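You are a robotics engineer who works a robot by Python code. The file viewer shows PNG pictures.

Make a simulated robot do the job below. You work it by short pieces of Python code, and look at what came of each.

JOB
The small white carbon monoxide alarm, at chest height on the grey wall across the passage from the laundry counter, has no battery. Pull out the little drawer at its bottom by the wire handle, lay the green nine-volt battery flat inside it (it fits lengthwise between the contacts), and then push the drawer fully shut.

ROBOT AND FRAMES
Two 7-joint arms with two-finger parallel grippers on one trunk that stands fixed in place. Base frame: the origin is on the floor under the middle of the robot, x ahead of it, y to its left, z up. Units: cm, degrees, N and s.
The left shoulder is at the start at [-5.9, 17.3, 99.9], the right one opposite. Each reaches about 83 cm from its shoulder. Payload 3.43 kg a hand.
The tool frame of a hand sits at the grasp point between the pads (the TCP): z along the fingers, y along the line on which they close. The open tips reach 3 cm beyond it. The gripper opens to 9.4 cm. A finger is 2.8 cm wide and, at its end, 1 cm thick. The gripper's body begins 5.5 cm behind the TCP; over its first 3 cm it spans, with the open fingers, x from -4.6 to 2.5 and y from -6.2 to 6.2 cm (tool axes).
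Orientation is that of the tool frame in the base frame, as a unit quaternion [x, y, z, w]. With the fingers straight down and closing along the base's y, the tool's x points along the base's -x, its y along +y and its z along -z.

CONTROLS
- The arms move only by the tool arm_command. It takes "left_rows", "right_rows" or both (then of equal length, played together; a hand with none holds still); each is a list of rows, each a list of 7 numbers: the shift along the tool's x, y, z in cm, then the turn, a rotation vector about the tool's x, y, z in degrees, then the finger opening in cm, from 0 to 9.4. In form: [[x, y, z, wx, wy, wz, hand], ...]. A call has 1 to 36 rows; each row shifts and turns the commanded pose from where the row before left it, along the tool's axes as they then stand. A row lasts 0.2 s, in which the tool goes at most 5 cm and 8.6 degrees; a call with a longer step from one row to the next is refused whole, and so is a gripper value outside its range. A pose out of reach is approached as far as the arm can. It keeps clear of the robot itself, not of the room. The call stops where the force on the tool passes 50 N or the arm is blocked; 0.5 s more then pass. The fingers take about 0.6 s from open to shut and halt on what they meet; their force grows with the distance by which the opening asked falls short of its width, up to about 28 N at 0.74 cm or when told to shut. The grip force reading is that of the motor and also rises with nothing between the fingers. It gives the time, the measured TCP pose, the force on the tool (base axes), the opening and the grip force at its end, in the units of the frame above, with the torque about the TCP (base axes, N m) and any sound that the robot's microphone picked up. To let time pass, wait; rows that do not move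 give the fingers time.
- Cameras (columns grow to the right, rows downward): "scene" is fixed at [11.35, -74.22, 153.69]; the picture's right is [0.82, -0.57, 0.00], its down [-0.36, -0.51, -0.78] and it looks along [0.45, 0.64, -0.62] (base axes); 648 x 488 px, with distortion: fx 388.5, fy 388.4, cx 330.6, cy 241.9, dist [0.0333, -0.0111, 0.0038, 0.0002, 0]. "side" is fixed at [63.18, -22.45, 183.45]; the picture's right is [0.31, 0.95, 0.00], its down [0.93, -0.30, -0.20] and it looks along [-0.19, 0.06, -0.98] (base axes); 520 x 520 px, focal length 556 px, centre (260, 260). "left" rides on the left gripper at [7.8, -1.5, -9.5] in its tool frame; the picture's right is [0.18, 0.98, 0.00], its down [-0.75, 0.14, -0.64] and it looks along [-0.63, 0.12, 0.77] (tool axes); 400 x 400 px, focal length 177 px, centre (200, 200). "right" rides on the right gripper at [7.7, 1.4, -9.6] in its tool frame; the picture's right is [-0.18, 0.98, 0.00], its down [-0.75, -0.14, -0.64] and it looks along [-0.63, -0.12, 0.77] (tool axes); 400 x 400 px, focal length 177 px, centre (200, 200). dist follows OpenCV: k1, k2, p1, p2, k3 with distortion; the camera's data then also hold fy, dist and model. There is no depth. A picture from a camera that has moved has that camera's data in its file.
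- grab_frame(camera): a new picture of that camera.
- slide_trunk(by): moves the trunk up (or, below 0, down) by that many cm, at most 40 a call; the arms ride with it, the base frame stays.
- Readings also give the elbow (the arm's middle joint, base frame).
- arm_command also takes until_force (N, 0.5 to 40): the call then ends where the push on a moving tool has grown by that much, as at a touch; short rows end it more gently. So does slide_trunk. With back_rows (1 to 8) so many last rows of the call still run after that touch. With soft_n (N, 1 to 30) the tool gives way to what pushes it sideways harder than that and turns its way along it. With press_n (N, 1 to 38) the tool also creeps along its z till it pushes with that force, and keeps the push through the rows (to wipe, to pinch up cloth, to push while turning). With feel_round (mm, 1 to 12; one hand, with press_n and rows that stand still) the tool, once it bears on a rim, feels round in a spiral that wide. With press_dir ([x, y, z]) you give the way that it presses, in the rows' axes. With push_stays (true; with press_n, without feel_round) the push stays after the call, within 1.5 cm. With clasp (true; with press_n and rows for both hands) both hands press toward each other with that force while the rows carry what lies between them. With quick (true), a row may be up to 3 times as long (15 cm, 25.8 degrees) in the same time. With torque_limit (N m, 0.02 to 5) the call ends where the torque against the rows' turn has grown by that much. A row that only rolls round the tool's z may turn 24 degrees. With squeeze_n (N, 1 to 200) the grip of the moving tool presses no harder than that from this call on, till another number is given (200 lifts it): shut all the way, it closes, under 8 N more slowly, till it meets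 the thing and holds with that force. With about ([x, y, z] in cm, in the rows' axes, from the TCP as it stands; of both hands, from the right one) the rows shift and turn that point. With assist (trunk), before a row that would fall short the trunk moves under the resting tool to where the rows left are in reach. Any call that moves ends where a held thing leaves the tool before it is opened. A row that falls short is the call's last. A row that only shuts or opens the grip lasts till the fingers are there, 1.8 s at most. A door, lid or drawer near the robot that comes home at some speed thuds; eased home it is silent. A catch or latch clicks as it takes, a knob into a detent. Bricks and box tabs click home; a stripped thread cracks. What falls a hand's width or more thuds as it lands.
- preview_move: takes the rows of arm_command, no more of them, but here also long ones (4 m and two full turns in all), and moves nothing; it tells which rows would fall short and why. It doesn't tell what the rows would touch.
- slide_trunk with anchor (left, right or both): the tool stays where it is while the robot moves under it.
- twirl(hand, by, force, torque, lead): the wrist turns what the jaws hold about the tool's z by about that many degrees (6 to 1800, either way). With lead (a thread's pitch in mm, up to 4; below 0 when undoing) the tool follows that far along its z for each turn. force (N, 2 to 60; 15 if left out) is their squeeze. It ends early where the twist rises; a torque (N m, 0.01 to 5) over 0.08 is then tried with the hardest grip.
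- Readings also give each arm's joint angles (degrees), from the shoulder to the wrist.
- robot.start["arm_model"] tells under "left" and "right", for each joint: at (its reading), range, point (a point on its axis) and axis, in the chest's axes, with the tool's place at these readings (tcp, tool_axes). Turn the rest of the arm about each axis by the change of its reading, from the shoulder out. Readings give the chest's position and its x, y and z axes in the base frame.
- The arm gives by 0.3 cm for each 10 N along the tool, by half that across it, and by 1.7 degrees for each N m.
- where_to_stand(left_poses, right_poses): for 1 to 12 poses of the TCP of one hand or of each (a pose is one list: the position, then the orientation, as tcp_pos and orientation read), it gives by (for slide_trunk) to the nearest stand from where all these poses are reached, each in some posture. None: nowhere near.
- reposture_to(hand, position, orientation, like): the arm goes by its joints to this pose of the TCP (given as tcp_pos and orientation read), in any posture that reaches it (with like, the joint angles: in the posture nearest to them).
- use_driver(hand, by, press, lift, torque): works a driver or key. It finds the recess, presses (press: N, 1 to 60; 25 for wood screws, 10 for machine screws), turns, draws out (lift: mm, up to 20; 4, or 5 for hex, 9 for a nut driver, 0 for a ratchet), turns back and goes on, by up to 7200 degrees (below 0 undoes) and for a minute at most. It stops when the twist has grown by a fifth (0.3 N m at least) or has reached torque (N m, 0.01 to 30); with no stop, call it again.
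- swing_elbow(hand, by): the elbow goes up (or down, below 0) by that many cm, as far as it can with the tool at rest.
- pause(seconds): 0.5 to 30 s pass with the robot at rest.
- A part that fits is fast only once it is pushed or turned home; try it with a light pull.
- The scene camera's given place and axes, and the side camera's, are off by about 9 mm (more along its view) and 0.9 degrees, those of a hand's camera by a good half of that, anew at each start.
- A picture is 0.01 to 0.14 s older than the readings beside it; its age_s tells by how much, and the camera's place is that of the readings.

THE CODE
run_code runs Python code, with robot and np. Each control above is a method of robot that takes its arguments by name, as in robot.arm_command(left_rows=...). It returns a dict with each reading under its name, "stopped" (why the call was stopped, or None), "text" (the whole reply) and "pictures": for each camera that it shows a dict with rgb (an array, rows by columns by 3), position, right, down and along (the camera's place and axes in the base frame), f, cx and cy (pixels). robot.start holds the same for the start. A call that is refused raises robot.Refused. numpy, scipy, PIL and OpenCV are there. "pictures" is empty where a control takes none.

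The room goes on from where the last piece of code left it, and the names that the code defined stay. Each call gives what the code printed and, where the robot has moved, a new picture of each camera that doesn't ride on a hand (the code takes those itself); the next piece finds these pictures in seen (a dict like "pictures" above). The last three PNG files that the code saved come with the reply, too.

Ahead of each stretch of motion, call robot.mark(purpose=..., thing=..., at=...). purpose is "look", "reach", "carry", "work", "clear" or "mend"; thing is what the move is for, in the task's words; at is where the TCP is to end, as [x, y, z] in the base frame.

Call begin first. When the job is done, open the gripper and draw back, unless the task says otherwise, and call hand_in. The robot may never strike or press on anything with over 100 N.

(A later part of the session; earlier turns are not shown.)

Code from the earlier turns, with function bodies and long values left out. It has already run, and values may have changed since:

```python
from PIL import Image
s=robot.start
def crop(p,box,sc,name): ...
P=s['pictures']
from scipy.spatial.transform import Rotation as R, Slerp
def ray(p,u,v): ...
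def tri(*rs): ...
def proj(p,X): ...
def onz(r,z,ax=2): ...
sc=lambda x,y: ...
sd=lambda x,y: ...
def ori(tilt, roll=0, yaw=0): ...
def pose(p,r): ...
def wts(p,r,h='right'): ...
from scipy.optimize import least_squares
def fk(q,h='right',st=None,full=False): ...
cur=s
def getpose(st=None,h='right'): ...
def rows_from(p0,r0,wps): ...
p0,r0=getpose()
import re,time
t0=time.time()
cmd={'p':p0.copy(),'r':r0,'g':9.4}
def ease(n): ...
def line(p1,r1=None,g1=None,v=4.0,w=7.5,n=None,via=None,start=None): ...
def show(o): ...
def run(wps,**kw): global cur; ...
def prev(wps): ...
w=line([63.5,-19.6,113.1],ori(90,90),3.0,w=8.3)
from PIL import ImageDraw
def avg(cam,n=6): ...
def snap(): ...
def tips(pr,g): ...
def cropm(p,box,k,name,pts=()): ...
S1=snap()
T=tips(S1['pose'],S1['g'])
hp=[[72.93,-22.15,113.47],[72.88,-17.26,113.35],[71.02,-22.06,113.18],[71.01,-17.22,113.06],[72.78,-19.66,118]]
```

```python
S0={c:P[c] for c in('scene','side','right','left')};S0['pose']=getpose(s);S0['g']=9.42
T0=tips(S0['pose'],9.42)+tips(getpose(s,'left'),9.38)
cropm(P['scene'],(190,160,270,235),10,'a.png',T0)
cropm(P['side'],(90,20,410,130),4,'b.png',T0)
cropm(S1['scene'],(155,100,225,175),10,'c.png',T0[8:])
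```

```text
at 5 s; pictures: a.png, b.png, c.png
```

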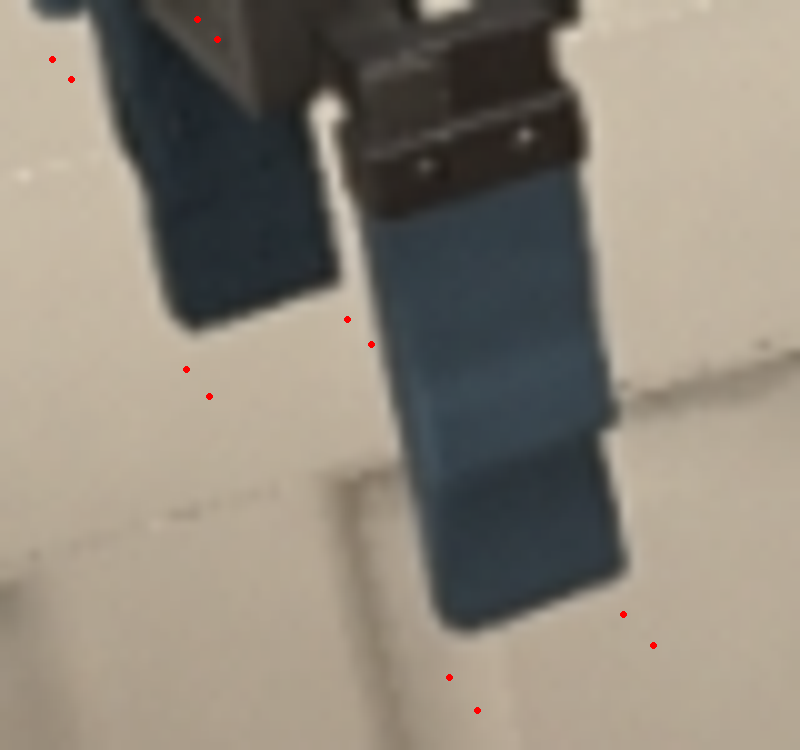

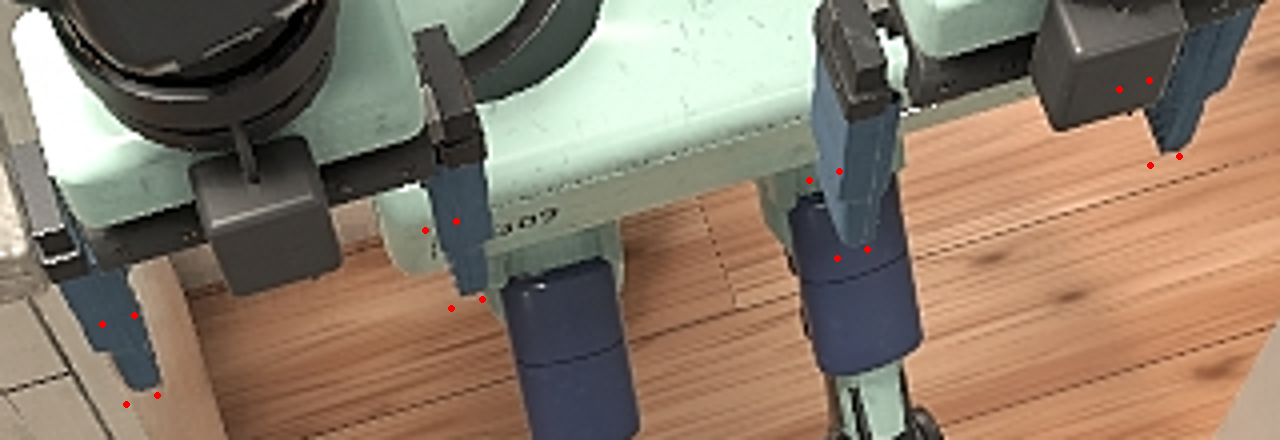

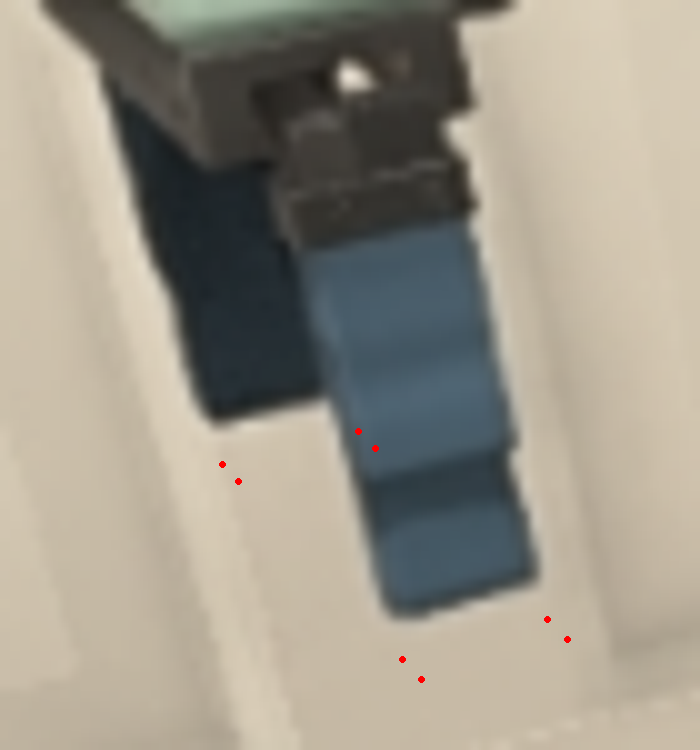

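```python
def corr(p,e):
    q=dict(p);M=np.array([p['right'],p['down'],p['along']]).T
    q['position']=np.array(p['position'])+M@e[:3]
    M2=M@R.from_rotvec(e[3:],degrees=True).as_matrix()
    q['right'],q['down'],q['along']=M2.T;return q
def px(box,k,x,y): return np.array([box[0]+x/k,box[1]+y/k])
LP=getpose(s,'left')
# known: (cam, picture, pose, tool x,y , pixel, sigma)
KN=[]
def kn(cam,pic,ps,x,y,uv,sg=1.0): KN.append((cam,pic,ps,x,y,uv,sg))
b=(350,130)
for (x,y),uv in {(1.4,2.5):(365,226),(-1.4,2.5):(455,273),(-1.4,1.5):(450,312),(1.4,-1.5):(355,392),(-1.4,-1.5):(438,440),(-1.4,-2.5):(432,478)}.items(): kn('scene',P['scene'],S1['pose'],x,y,px(b,10,*uv),0.7)
b=(250,350)
for (x,y),uv in {(-1.4,2.5):(247,349),(1.4,2.5):(434,288)}.items(): kn('side',P['side'],S1['pose'],x,y,px(b,8,*uv),0.5)
b=(140,90)
for (x,y),uv in {(1.4,1.5):(533,497),(1.4,2.5):(617,484),(1.4,-1.5):(264,543),(1.4,-2.5):(183,557)}.items(): kn('right',S1['right'],S1['pose'],x,y,px(b,7,*uv),1.2)
b=(190,160)
for (x,y),uv in {(1.4,-5.71):(455,640),(-1.4,-5.71):(632,576),(1.4,4.71):(185,335),(-1.4,4.71):(343,284)}.items(): kn('scene',P['scene'],S0['pose'],x,y,px(b,10,*uv),0.8)
b=(155,100)
for (x,y),uv in {(1.4,-5.7):(397,622),(-1.4,-5.7):(541,580),(1.4,4.7):(213,425)}.items(): kn('scene',P['scene'],LP,x,y,px(b,10,*uv),1)
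b=(90,20)
for (x,y),uv in {(-1.4,-5.71):(131,395),(-1.4,-4.71):(162,387),(-1.4,4.71):(457,298),(-1.4,5.71):(487,290)}.items(): kn('side',P['side'],S0['pose'],x,y,px(b,4,*uv),1)
for (x,y),uv in {(-1.4,-5.7):(843,249),(-1.4,-4.7):(873,241),(-1.4,4.7):(1158,156),(-1.4,5.7):(1187,147)}.items(): kn('side',P['side'],LP,x,y,px(b,4,*uv),1)
TIE={}
def t3(name,a=None,b=None,c=None):
    l=[]
    if a:l.append(('scene',P['scene'],px((350,130),10,*a)))
    if b:l.append(('side',P['side'],px((250,350),8,*b)))
    if c:l.append(('right',S1['right'],px((140,90),7,*c)))
    TIE[name]=l
t3('rootR',(722,362),(288,822),(383,548))
t3('rootL',(565,283),(597,718),(315,268))
t3('cornR',(657,395),(252,697),(375,608))
t3('cornL',(500,313),(562,595),(306,318))
t3('button',(668,132),(470,805),(630,372))
t3('led',(817,188),(215,934),(652,567))
t3('drawBR',(790,470),(157,860),(318,662))
t3('drawBL',None,(718,670),(160,145))
TIE['batt']=[('scene',P['scene'],px((320,375),8,398,323)),('side',P['side'],px((160,320),14,445,335)),('right',P['right'],np.array([369/2,283/2]))]
TIE['knot']=[('scene',P['scene'],px((320,375),8,277,319)),('side',P['side'],px((160,320),14,592,132))]
CI={'scene':0,'side':1,'right':2}
def BA():
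    global E,PT,tipz
    names=list(TIE)
    x0=np.r_[np.zeros(19),np.concatenate([tri(*[ray(p,*uv) for c,p,uv in TIE[n]])[0] for n in names])]
    sig=np.array([.5,.5,.8,.55,.55,.55]*2+[.3,.3,.45,.3,.3,.3]+[0.1])
    def f(x):
        e=x[:18].reshape(3,6);res=[x[:19]/sig]
        for c,p,ps,a,b,uv,sg in KN: res.append((proj(corr(p,e[CI[c]]),ps[0]+ps[1].apply([a,b,3+x[18]]))-uv)/sg)
        for i,n in enumerate(names):
            for c,p,uv in TIE[n]: res.append((proj(corr(p,e[CI[c]]),x[19+3*i:22+3*i])-uv)/0.7)
        return np.concatenate(res)
    o=least_squares(f,x0,loss='soft_l1');E=o.x[:18].reshape(3,6);tipz=3+o.x[18]
    PT={n:o.x[19+3*i:22+3*i] for i,n in enumerate(names)}
    print(E.round(2),tipz,'rms',np.sqrt(np.mean(o.fun**2)),np.abs(o.fun).max())
    for n in names: print(n,PT[n].round(2))
BA()
def C(S,c): return corr(S[c],E[CI[c]])
```

```text
[[ 0.16  0.43 -0.58 -0.59  0.27  0.26]
 [-0.08  0.08  0.02 -0.12 -0.03 -0.15]
 [ 0.05 -0.36 -0.14 -0.11 -0.14 -0.01]] 2.9131241224307205 rms 0.35873394680961007 1.2071750737993048
rootR [ 73.51 -22.43 111.86]
rootL [ 73.51 -17.42 111.8 ]
cornR [ 71.58 -22.42 111.74]
cornL [ 71.57 -17.43 111.77]
button [ 73.41 -19.9  116.46]
led [ 73.93 -23.93 116.62]
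drawBR [ 73.65 -24.65 110.1 ]
drawBL [ 73.64 -15.29 109.97]
batt [ 51.85 -36.27  46.68]
knot [ 49.09 -33.02  44.94]
at 5 s; pictures: none, as the robot has not moved
```

```python
robot.mark(purpose='reach',thing='wire handle of the drawer',at=[69.9,-19.95,111.8])
o=run(line([69.9,-19.95,111.82],g1=2.2,v=1.6,via=[[65.5,-19.95,111.82],[67,-19.95,111.82]]),until_force=8)
S2=snap()
T=tips(S2['pose'],S2['g'])
cropm(C(S2,'scene'),(350,130,450,200),10,'a.png')
cropm(C(S2,'side'),(250,370,360,480),8,'b.png')
cropm(C(S2,'right'),(120,80,280,240),6,'c.png',[PT[n] for n in('cornL','cornR','rootL','rootR','button')])
```

```text
stopped: None
  t 8.3
  right_tcp_pos [69.88, -19.89, 111.88]
  right_orientation [0.499, 0.501, 0.501, 0.499]
  right_ft_force [-0.7, 0.1, 1.5]
  right_torque [0.01, 0.01, 0.01]
  right_gripper_width 2.41
  right_finger_force 0.2
  right_joint angles [21.2, 49.5, 55.3, 62.5, 22.0, -26.1, 8.1]
  right_elbow [21.25, -30.36, 112.14]
  right joints allow a turn about the tool's z of [250.0, -360.0]
  trunk travel left (down, up) [-27.6, 6.0]
  chest position [-8.95, -0.05, 100.3]
  chest axes [[0.9892, 0.0, -0.1465], [0.0, 1.0, 0.0], [0.1465, 0.0, 0.9892]]
at 8 s; pictures: scene, side, a.png, b.png, c.png
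```

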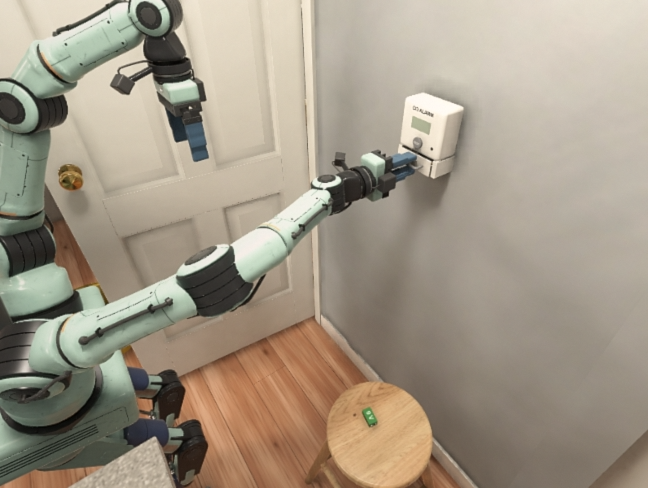

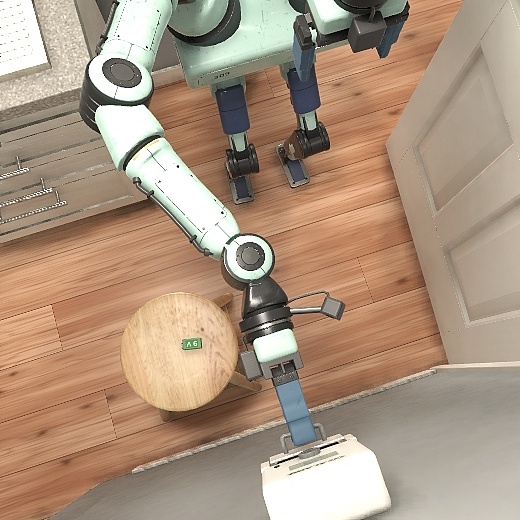

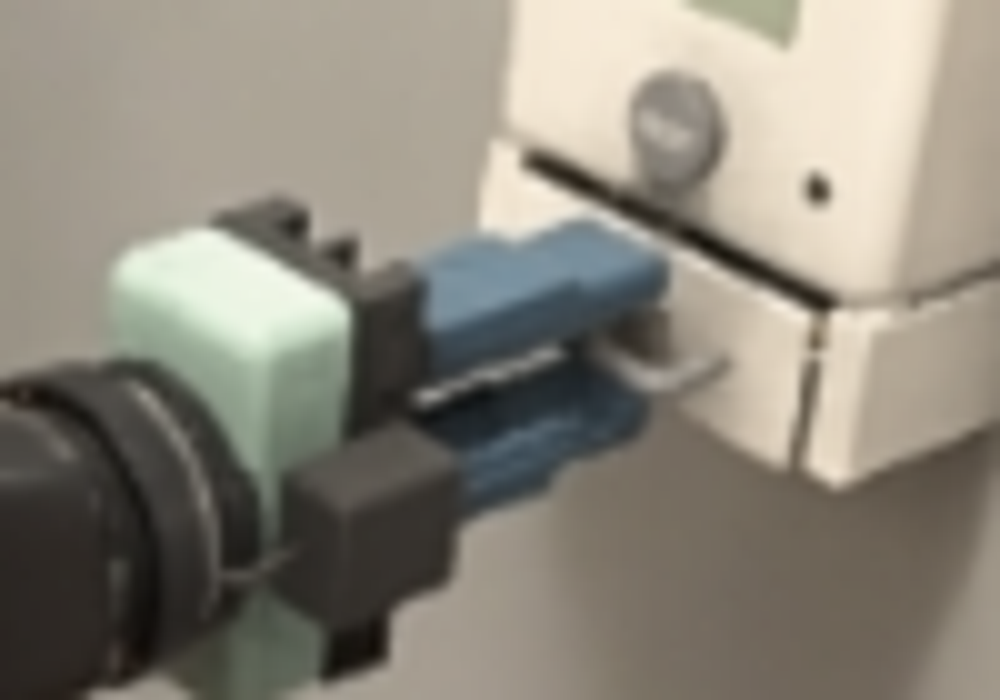

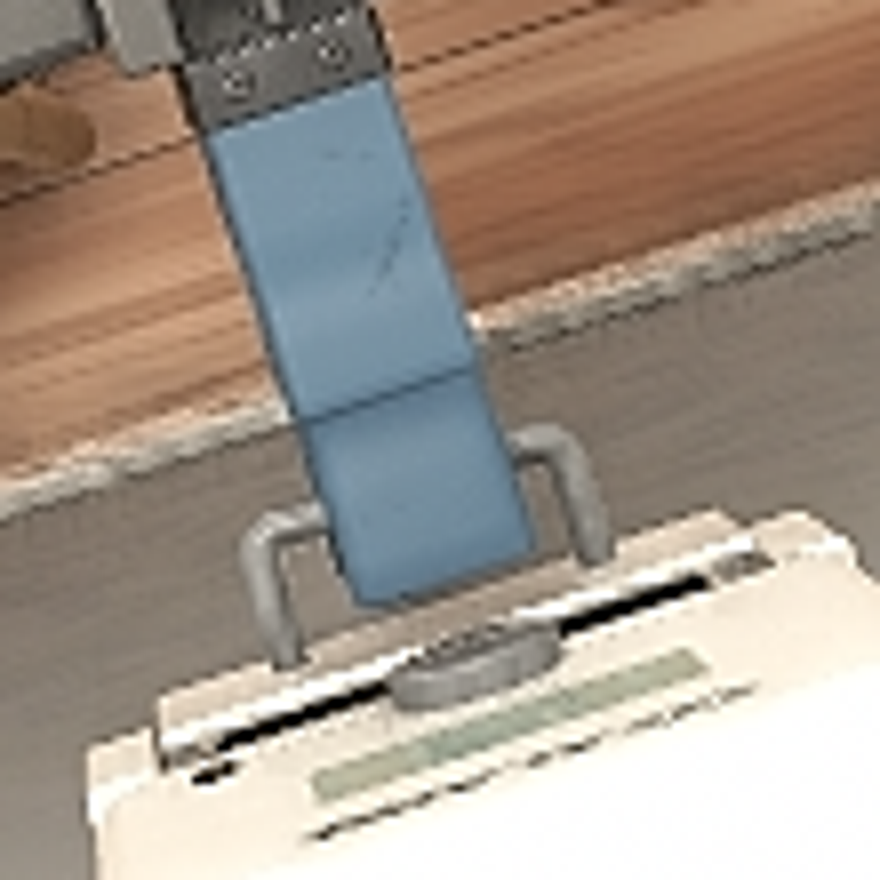

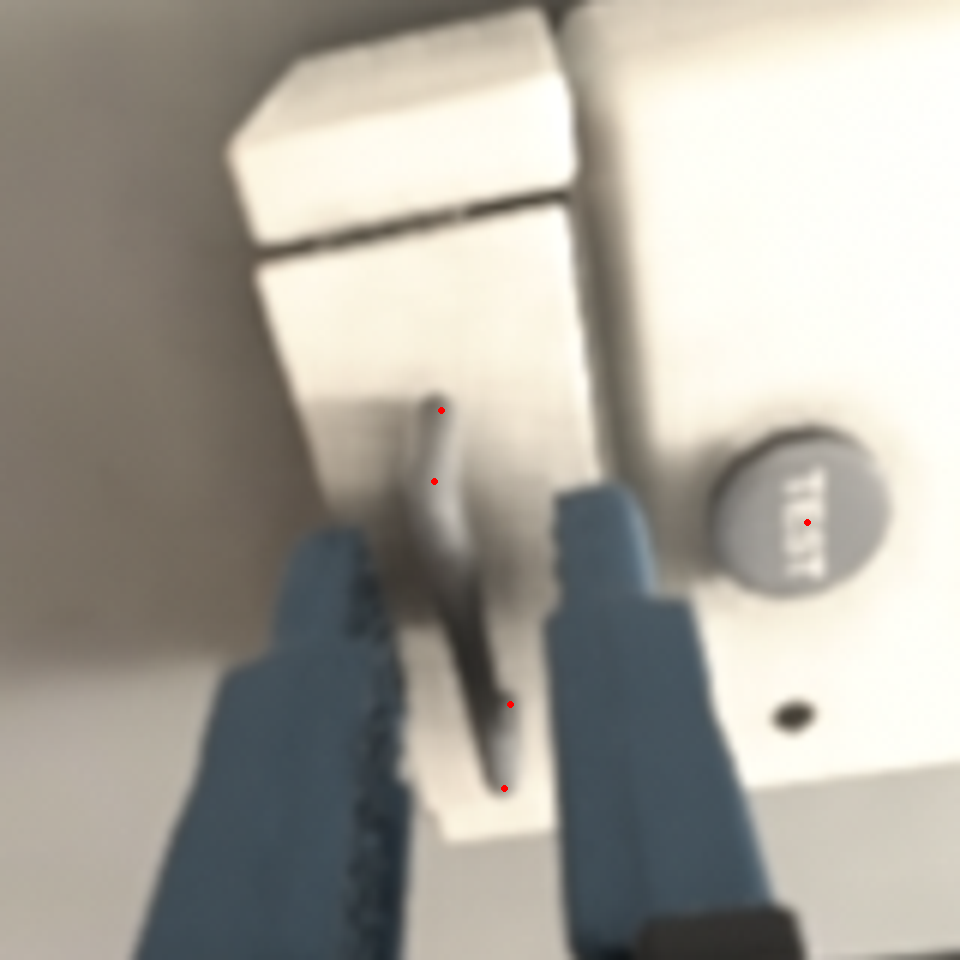

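```python
robot.mark(purpose='reach',thing='wire handle of the drawer',at=[69.9,-19.95,111.72])
pp=np.array([69.9,-19.95,111.72])
o=run([(pp,cmd['r'],g) for g in (1.2,0,0,0)])
if not o['stopped'] and o['right_gripper_width']>0.1:
    robot.mark(purpose='work',thing='drawer of the alarm',at=[63.4,-19.95,111.72])
    xs=np.r_[0.1,0.3,np.arange(0.65,6.6,0.39)]
    o=run([(pp-[x,0,0],cmd['r'],0) for x in xs],until_force=9)
    S3=snap()
    cropm(C(S3,'scene'),(350,130,450,200),10,'a.png')
    cropm(C(S3,'side'),(240,360,370,480),8,'b.png')
    cropm(C(S3,'right'),(100,60,300,240),5,'c.png')
```

```text
stopped: None
  t 9.3
  right_tcp_pos [69.96, -20.0, 111.88]
  right_orientation [0.498, 0.5, 0.502, 0.5]
  right_ft_force [0.4, -0.3, 1.7]
  right_mean force [0.83, -0.57, 1.2]
  right_torque [-0.01, -0.02, -0.01]
  right_gripper_width 0.48
  right_finger_force 28.3
  right_joint angles [21.3, 49.6, 55.4, 62.5, 21.8, -26.1, 8.3]
  right_elbow [21.46, -30.04, 111.86]
  right joints allow a turn about the tool's z of [250.0, -360.0]
  trunk travel left (down, up) [-27.6, 6.0]
  chest position [-8.95, -0.05, 100.3]
  chest axes [[0.9892, 0.0, -0.1465], [0.0, 1.0, 0.0], [0.1465, 0.0, 0.9892]]
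stopped: None
  t 13.4
  right_tcp_pos [63.39, -19.95, 111.81]
  right_orientation [0.499, 0.499, 0.501, 0.501]
  right_ft_force [1.3, 0.2, 3.0]
  right_torque [0.02, -0.11, 0.05]
  right_gripper_width 0.48
  right_finger_force 28.5
  right_joint angles [33.5, 40.9, 62.0, 85.6, 16.8, -36.3, 17.9]
  right_elbow [17.01, -34.34, 115.36]
  right joints allow a turn about the tool's z of [250.0, -310.0]
  trunk travel left (down, up) [-27.6, 6.0]
  chest position [-8.96, -0.05, 100.29]
  chest axes [[0.9892, 0.0, -0.1465], [0.0, 1.0, 0.0], [0.1465, 0.0, 0.9892]]
at 13 s; pictures: scene, side, a.png, b.png, c.png
```

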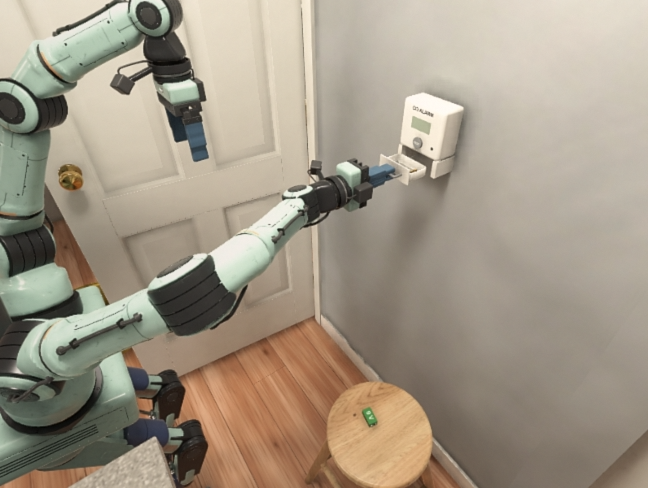

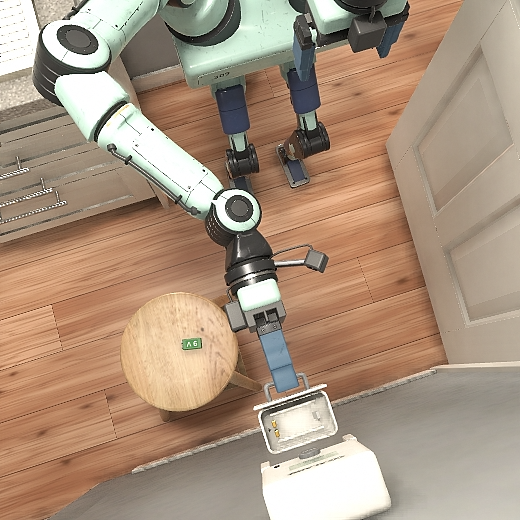

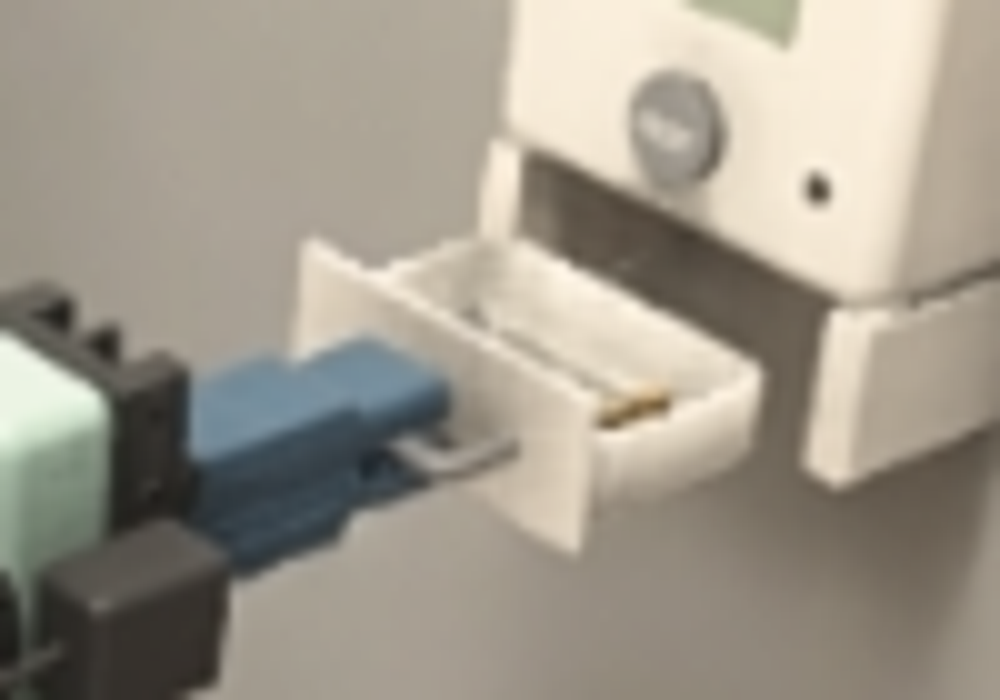

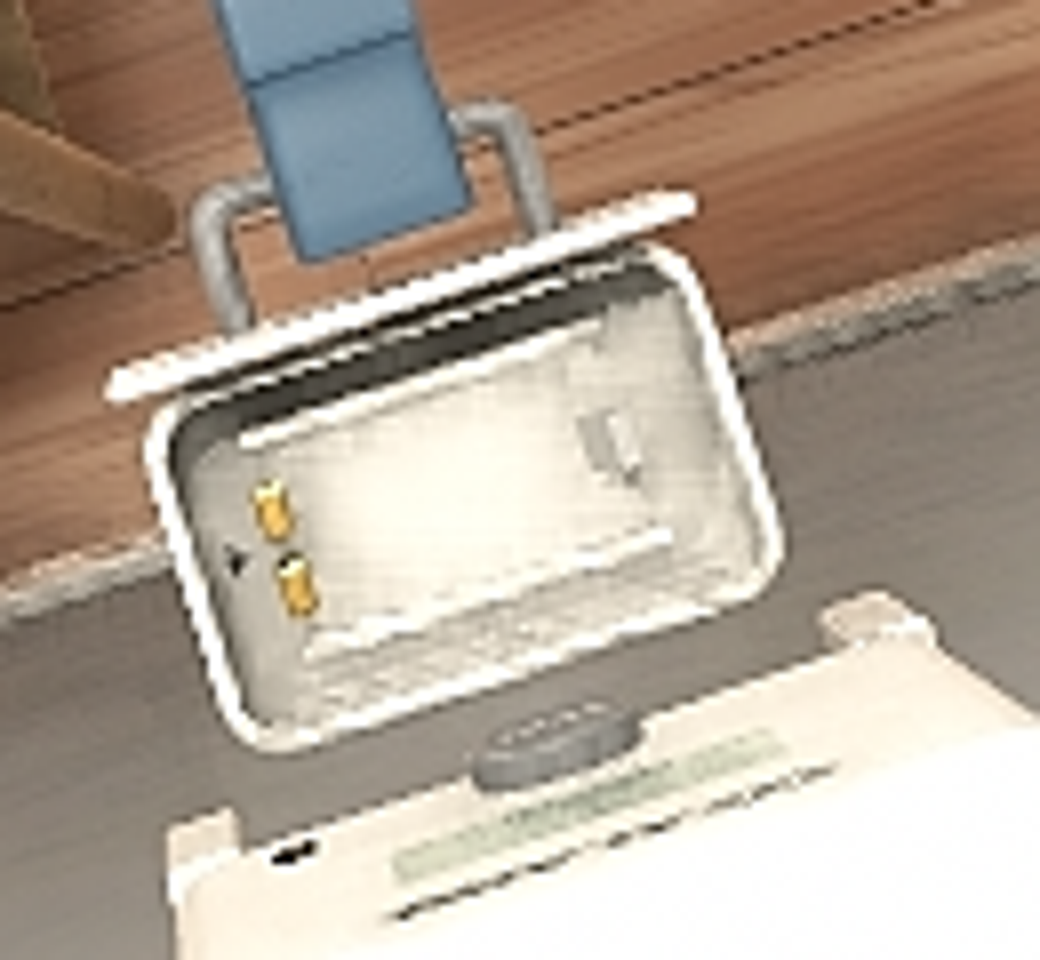

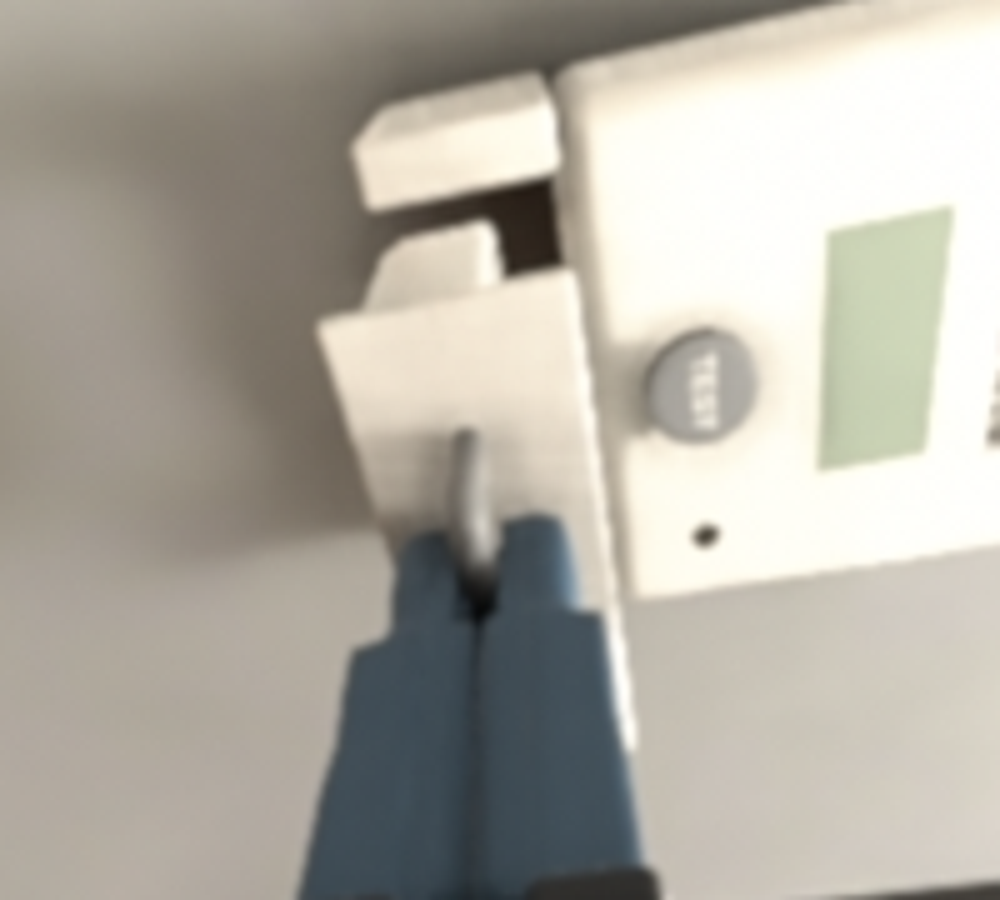

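```python
cs,cd,ch=C(S3,'scene'),C(S3,'side'),C(S3,'right')
a=lambda x,y:ray(cs,*px((350,130),10,x,y)); b=lambda x,y:ray(cd,*px((240,360),8,x,y)); c=lambda x,y:ray(ch,*px((100,60),5,x,y))
print('front top L',tri(a(310,240),b(692,200),c(570,270)))
print('front top R',tri(a(590,397),b(110,385),c(630,748)))
print('front bot L',tri(a(293,372),c(318,322)))
print('tray back R',tri(a(755,365),b(258,742)))
print('tray back L',tri(a(497,238),b(772,578),c(487,222)))
print('brass back',tri(a(652,397),b(297,588)))
print('brass front',tri(a(615,412),b(272,512)))
print('spring',tri(a(478,312),b(628,470)))
for n,uv,z in [('rim R',(188,575),112.8),('rim L',(730,415),112.8),('rim back',(520,672),112.8),('rim front',(400,332),112.8),
  ('rib f R',(243,442),111),('rib f L',(600,322),111),('rib b R',(305,652),111),('rib b L',(670,535),111),('brass1',(272,512),111.3),('brass2',(297,588),111.3),('spring',(610,445),111.3),('spring in',(585,450),111.3),('plus',(235,560),110.5)]:
    print(n,onz(b(*uv),z))
S3['side']=avg('side',16);S3['scene']=avg('scene',16)
def enh(p,box,k,name,lo=120,hi=255):
    im=np.clip((p['rgb'].astype(float)-lo)/(hi-lo),0,1)*255
    im=Image.fromarray(im.astype(np.uint8)).crop(box);im.resize((im.width*k,im.height*k),Image.LANCZOS).save(name)
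enh(S3['side'],(250,380,345,460),12,'a.png')
enh(S3['scene'],(375,140,440,190),16,'b.png',80,240)
enh(S3['side'],(172,328,212,360),24,'c.png',0,255)
```

```text
front top L (array([ 67.26, -15.29, 113.82]), [0.06, 0.05, 0.03])
front top R (array([ 67.13, -24.51, 113.86]), [0.1, 0.07, 0.08])
front bot L (array([ 67.25, -15.2 , 110.28]), [0.18, 0.18])
tray back R (array([ 72.81, -24.03, 112.76]), [0.04, 0.04])
tray back L (array([ 72.98, -15.7 , 112.46]), [0.06, 0.13, 0.11])
brass back (array([ 70.97, -22.8 , 112.01]), [0.0, 0.0])
brass front (array([ 69.79, -22.83, 112.02]), [0.01, 0.01])
spring (array([ 70.87, -17.36, 111.84]), [0.02, 0.02])
rim R [ 70.2  -24.33 112.8 ]
rim L [ 70.49 -15.69 112.8 ]
rim back [ 73.08 -19.96 112.8 ]
rim front [ 67.77 -20.12 112.8 ]
rib f R [ 68.73 -22.93 111.  ]
rib f L [ 68.71 -17.   111.  ]
rib b R [ 72.03 -22.99 111.  ]
rib b L [ 72.1 -17.  111. ]
brass1 [ 69.85 -22.83 111.3 ]
brass2 [ 71.05 -22.81 111.3 ]
spring [ 70.5  -17.48 111.3 ]
spring in [ 70.45 -17.87 111.3 ]
plus [ 70.44 -23.61 110.5 ]
at 13 s; pictures: a.png, b.png, c.png
```

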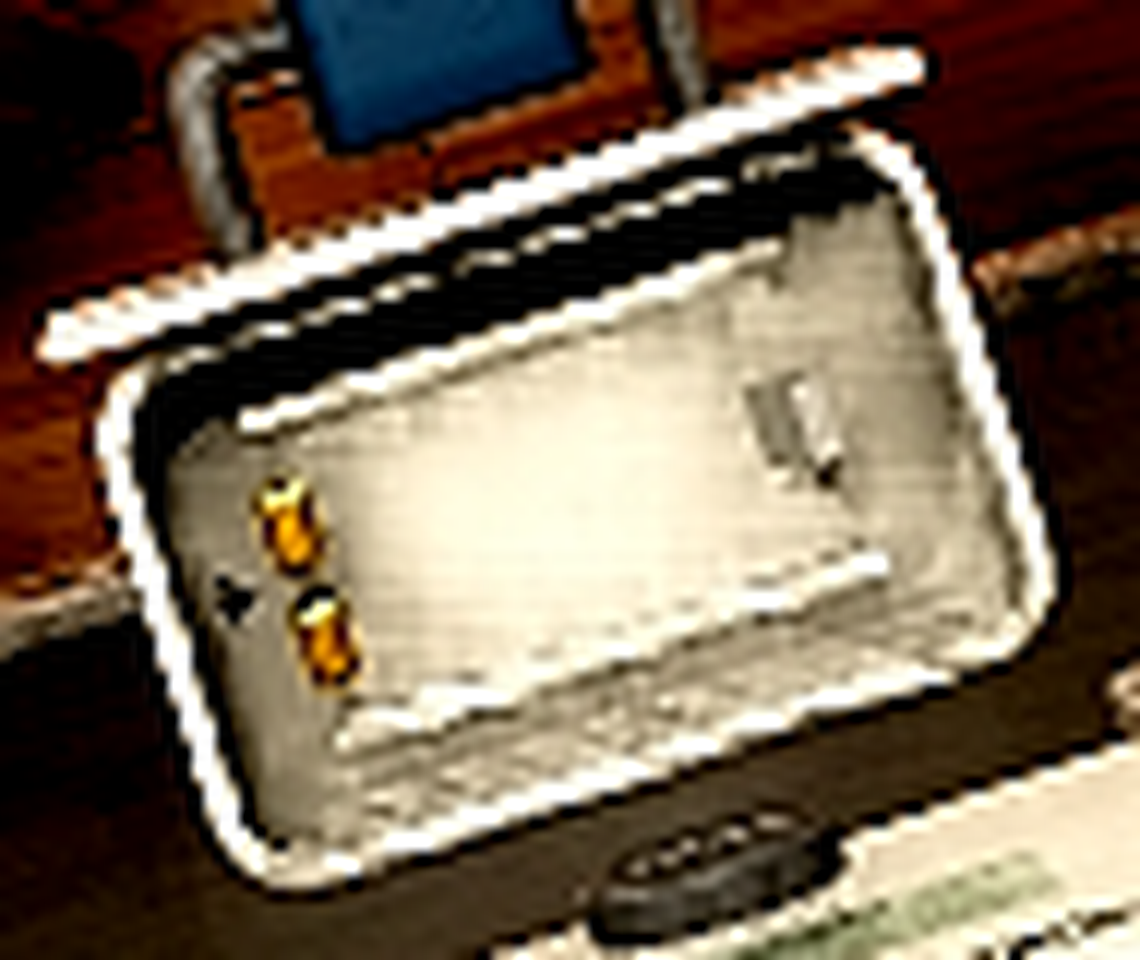

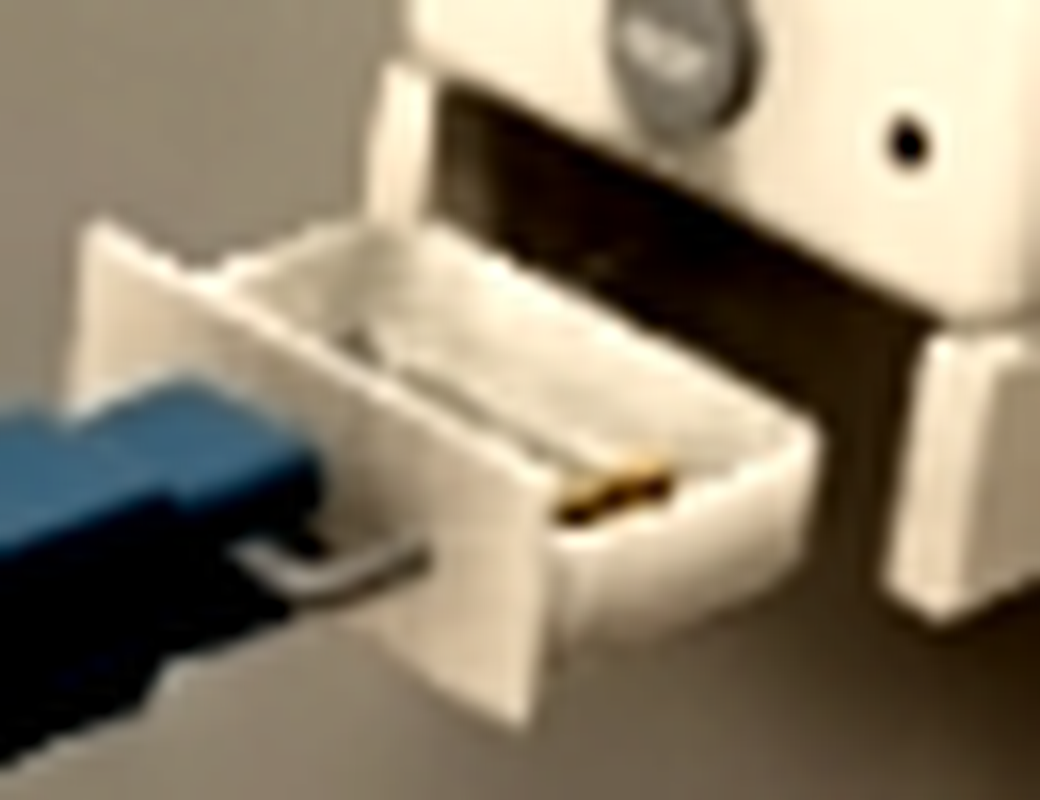

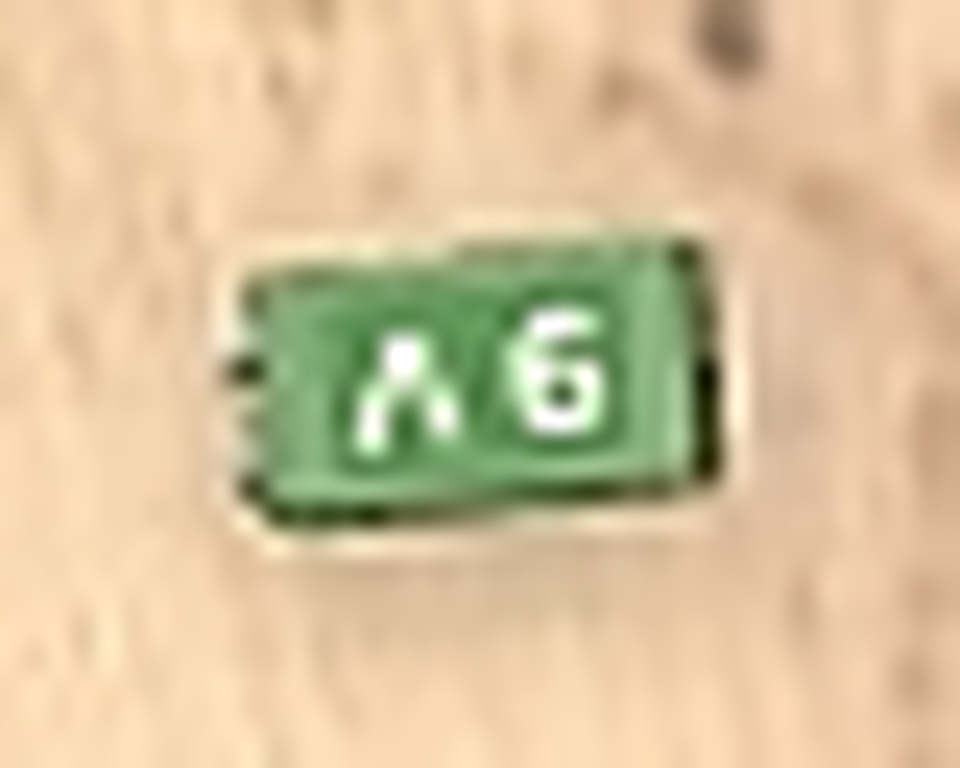

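```python
pp=cmd['p'].copy();print(pp)
robot.mark(purpose='work',thing='drawer of the alarm',at=[61.4,-19.95,111.72])
o=run([(pp-[x,0,0],cmd['r'],0) for x in np.arange(0.2,2.01,0.2)],until_force=4)
S4=snap()
cropm(C(S4,'scene'),(350,130,450,200),10,'a.png')
cropm(C(S4,'side'),(240,350,370,480),8,'b.png')
cropm(C(S4,'right'),(100,60,300,240),5,'c.png')
```

```text
[ 63.4  -19.95 111.72]
stopped: None
  t 15.8
  right_tcp_pos [61.42, -19.9, 111.8]
  right_orientation [0.499, 0.499, 0.501, 0.501]
  right_ft_force [2.4, 0.0, 4.2]
  right_torque [0.02, -0.03, 0.05]
  right_gripper_width 0.48
  right_finger_force 27.8
  right_joint angles [36.9, 38.3, 63.7, 91.4, 16.2, -38.7, 20.4]
  right_elbow [15.51, -35.17, 116.31]
  right joints allow a turn about the tool's z of [250.0, -310.0]
  trunk travel left (down, up) [-27.6, 6.0]
  chest position [-8.96, -0.04, 100.3]
  chest axes [[0.9892, 0.0, -0.1463], [0.0, 1.0, -0.0001], [0.1463, 0.0001, 0.9892]]
at 16 s; pictures: scene, side, a.png, b.png, c.png
```

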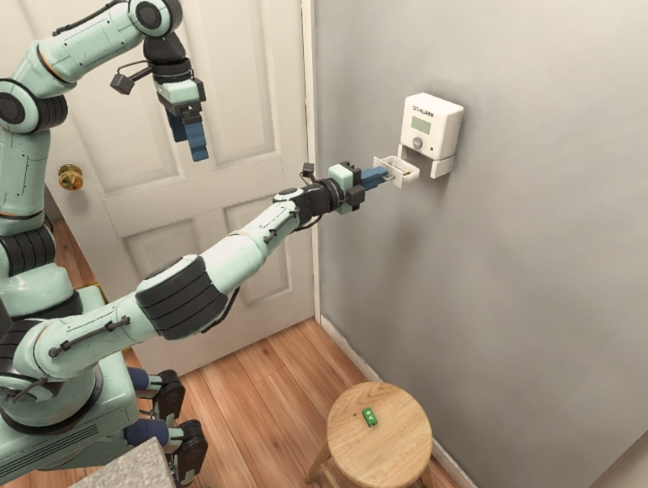

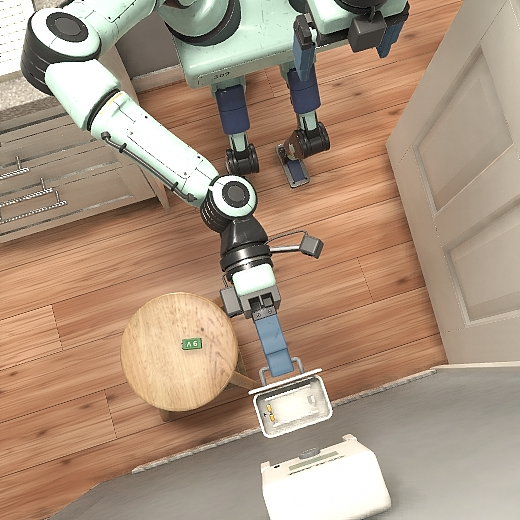

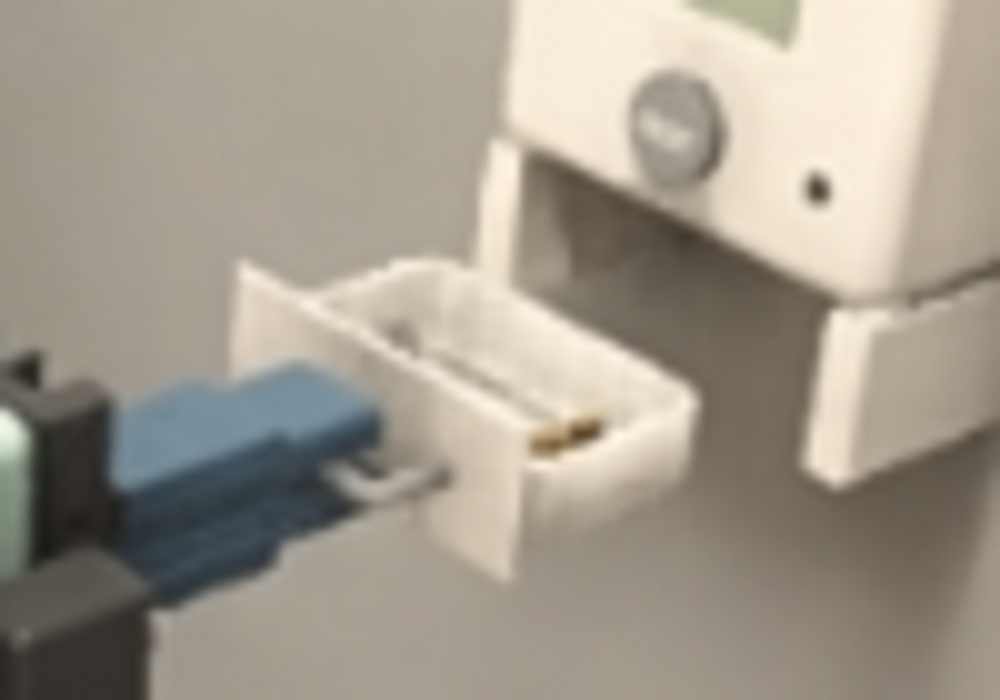

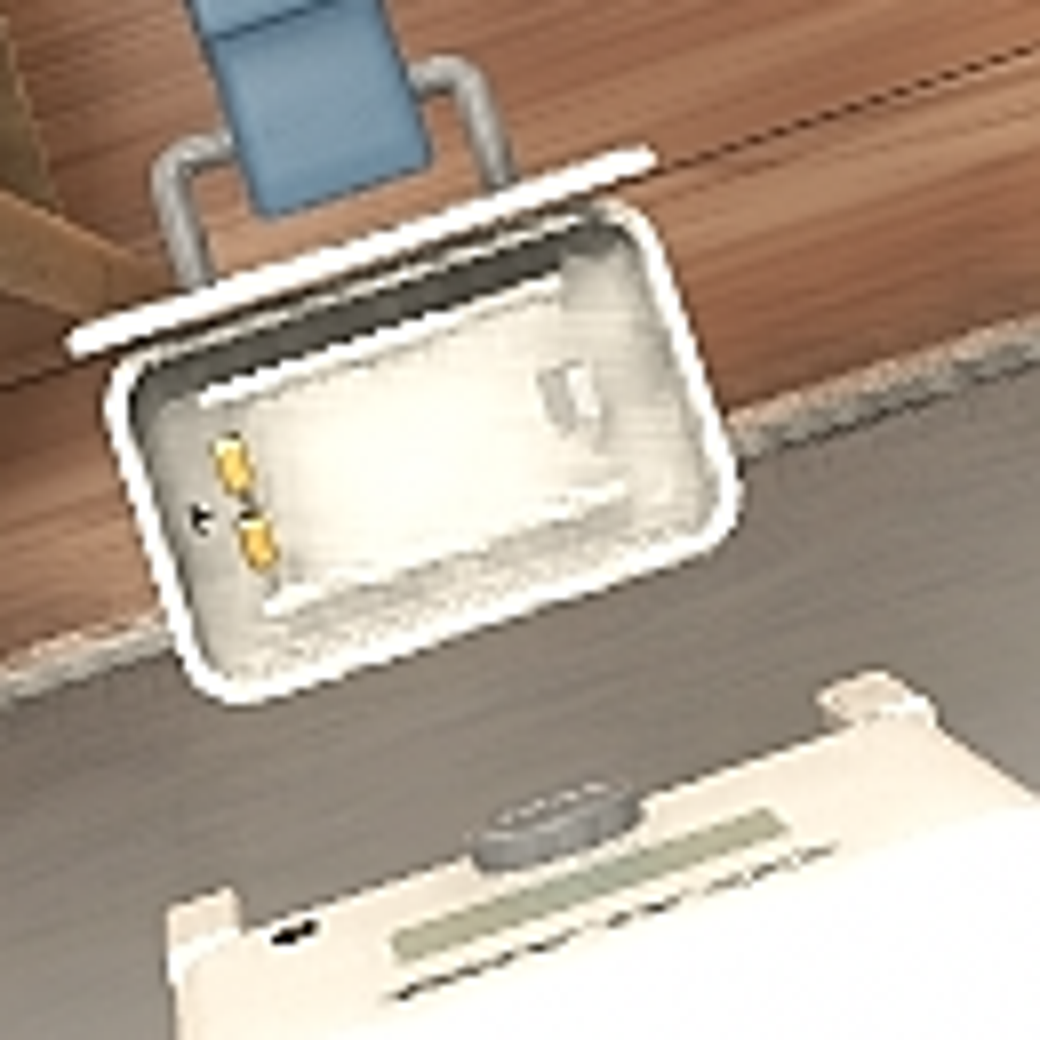

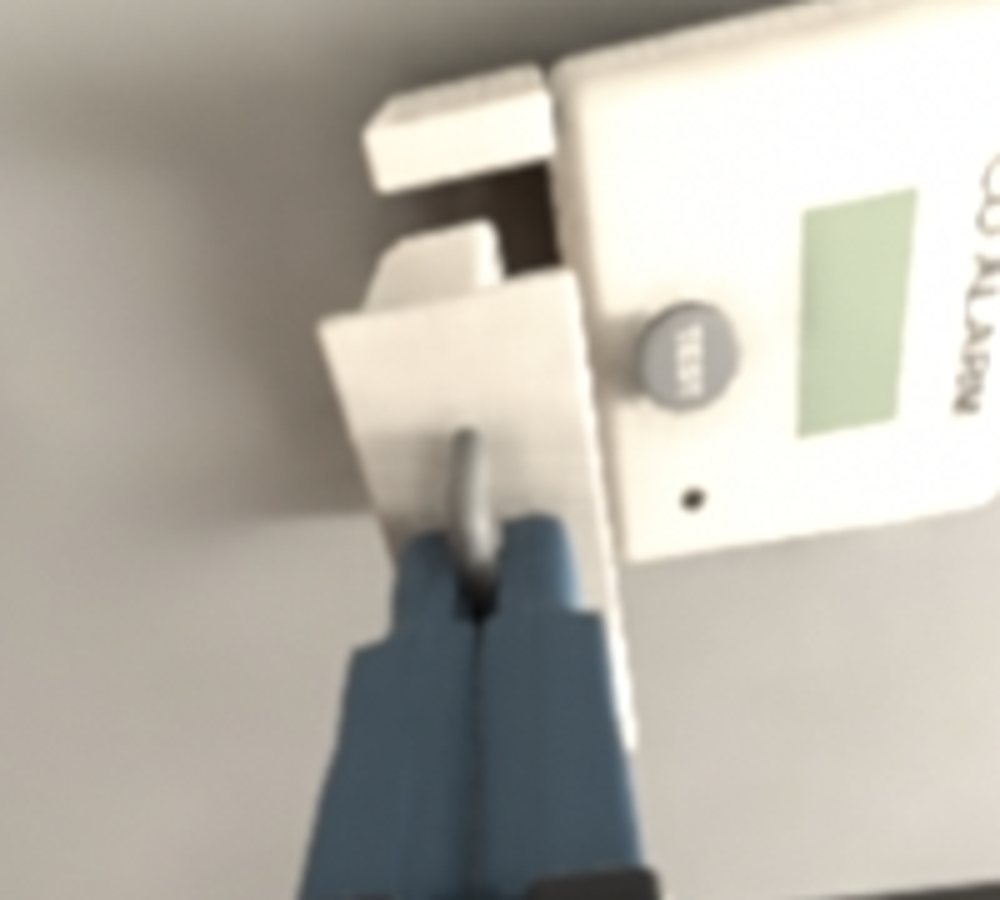

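```python
print(robot.grab_frame(camera='right')['text'])
cs,cd,ch=C(S4,'scene'),C(S4,'side'),C(S4,'right')
cropm(C(S2,'side'),(0,0,260,260),4,'a.png')
cropm(cs,(0,380,240,488),4,'b.png')
for z in (86,88,90,92,94): print(z,onz(ray(cs,157,437),z),onz(ray(cs,68,487),z),onz(ray(cs,176,487),z),proj(cd,onz(ray(cs,157,437),z)))
bb=lambda x,y:onz(ray(cd,*px((172,328),24,x,y)),46.7)
cn=np.array([bb(245,275),bb(690,238),bb(708,485),bb(265,520)]);print(cn,cn.mean(0))
d=cn[1]-cn[0]+cn[2]-cn[3];print(np.linalg.norm(d)/2,np.degrees(np.arctan2(-d[0],d[1])),np.linalg.norm(cn[3]-cn[0]))
```

```text
taken
86 [  5.15 -32.26  86.  ] [ -8.05 -31.85  86.  ] [  5.36 -41.63  86.  ] [118.29531507  90.9471256 ]
88 [  5.32 -33.52  88.  ] [ -7.49 -33.12  88.  ] [  5.52 -42.61  88.  ] [109.31219824  88.33465929]
90 [  5.5  -34.78  90.  ] [ -6.92 -34.39  90.  ] [  5.69 -43.59  90.  ] [99.97733206 85.66379101]
92 [  5.67 -36.04  92.  ] [ -6.36 -35.66  92.  ] [  5.86 -44.58  92.  ] [90.24061809 82.83307532]
94 [  5.85 -37.3   94.  ] [ -5.79 -36.93  94.  ] [  6.03 -45.56  94.  ] [80.10488837 79.9321136 ]
[[ 50.11 -38.24  46.7 ]
 [ 51.13 -33.84  46.7 ]
 [ 53.56 -34.37  46.7 ]
 [ 52.53 -38.74  46.7 ]] [ 51.8325 -36.2975  46.7   ]
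4.5032044146363175 -13.156738238694826 2.4711131095115837
at 16 s; pictures: a.png, b.png
```

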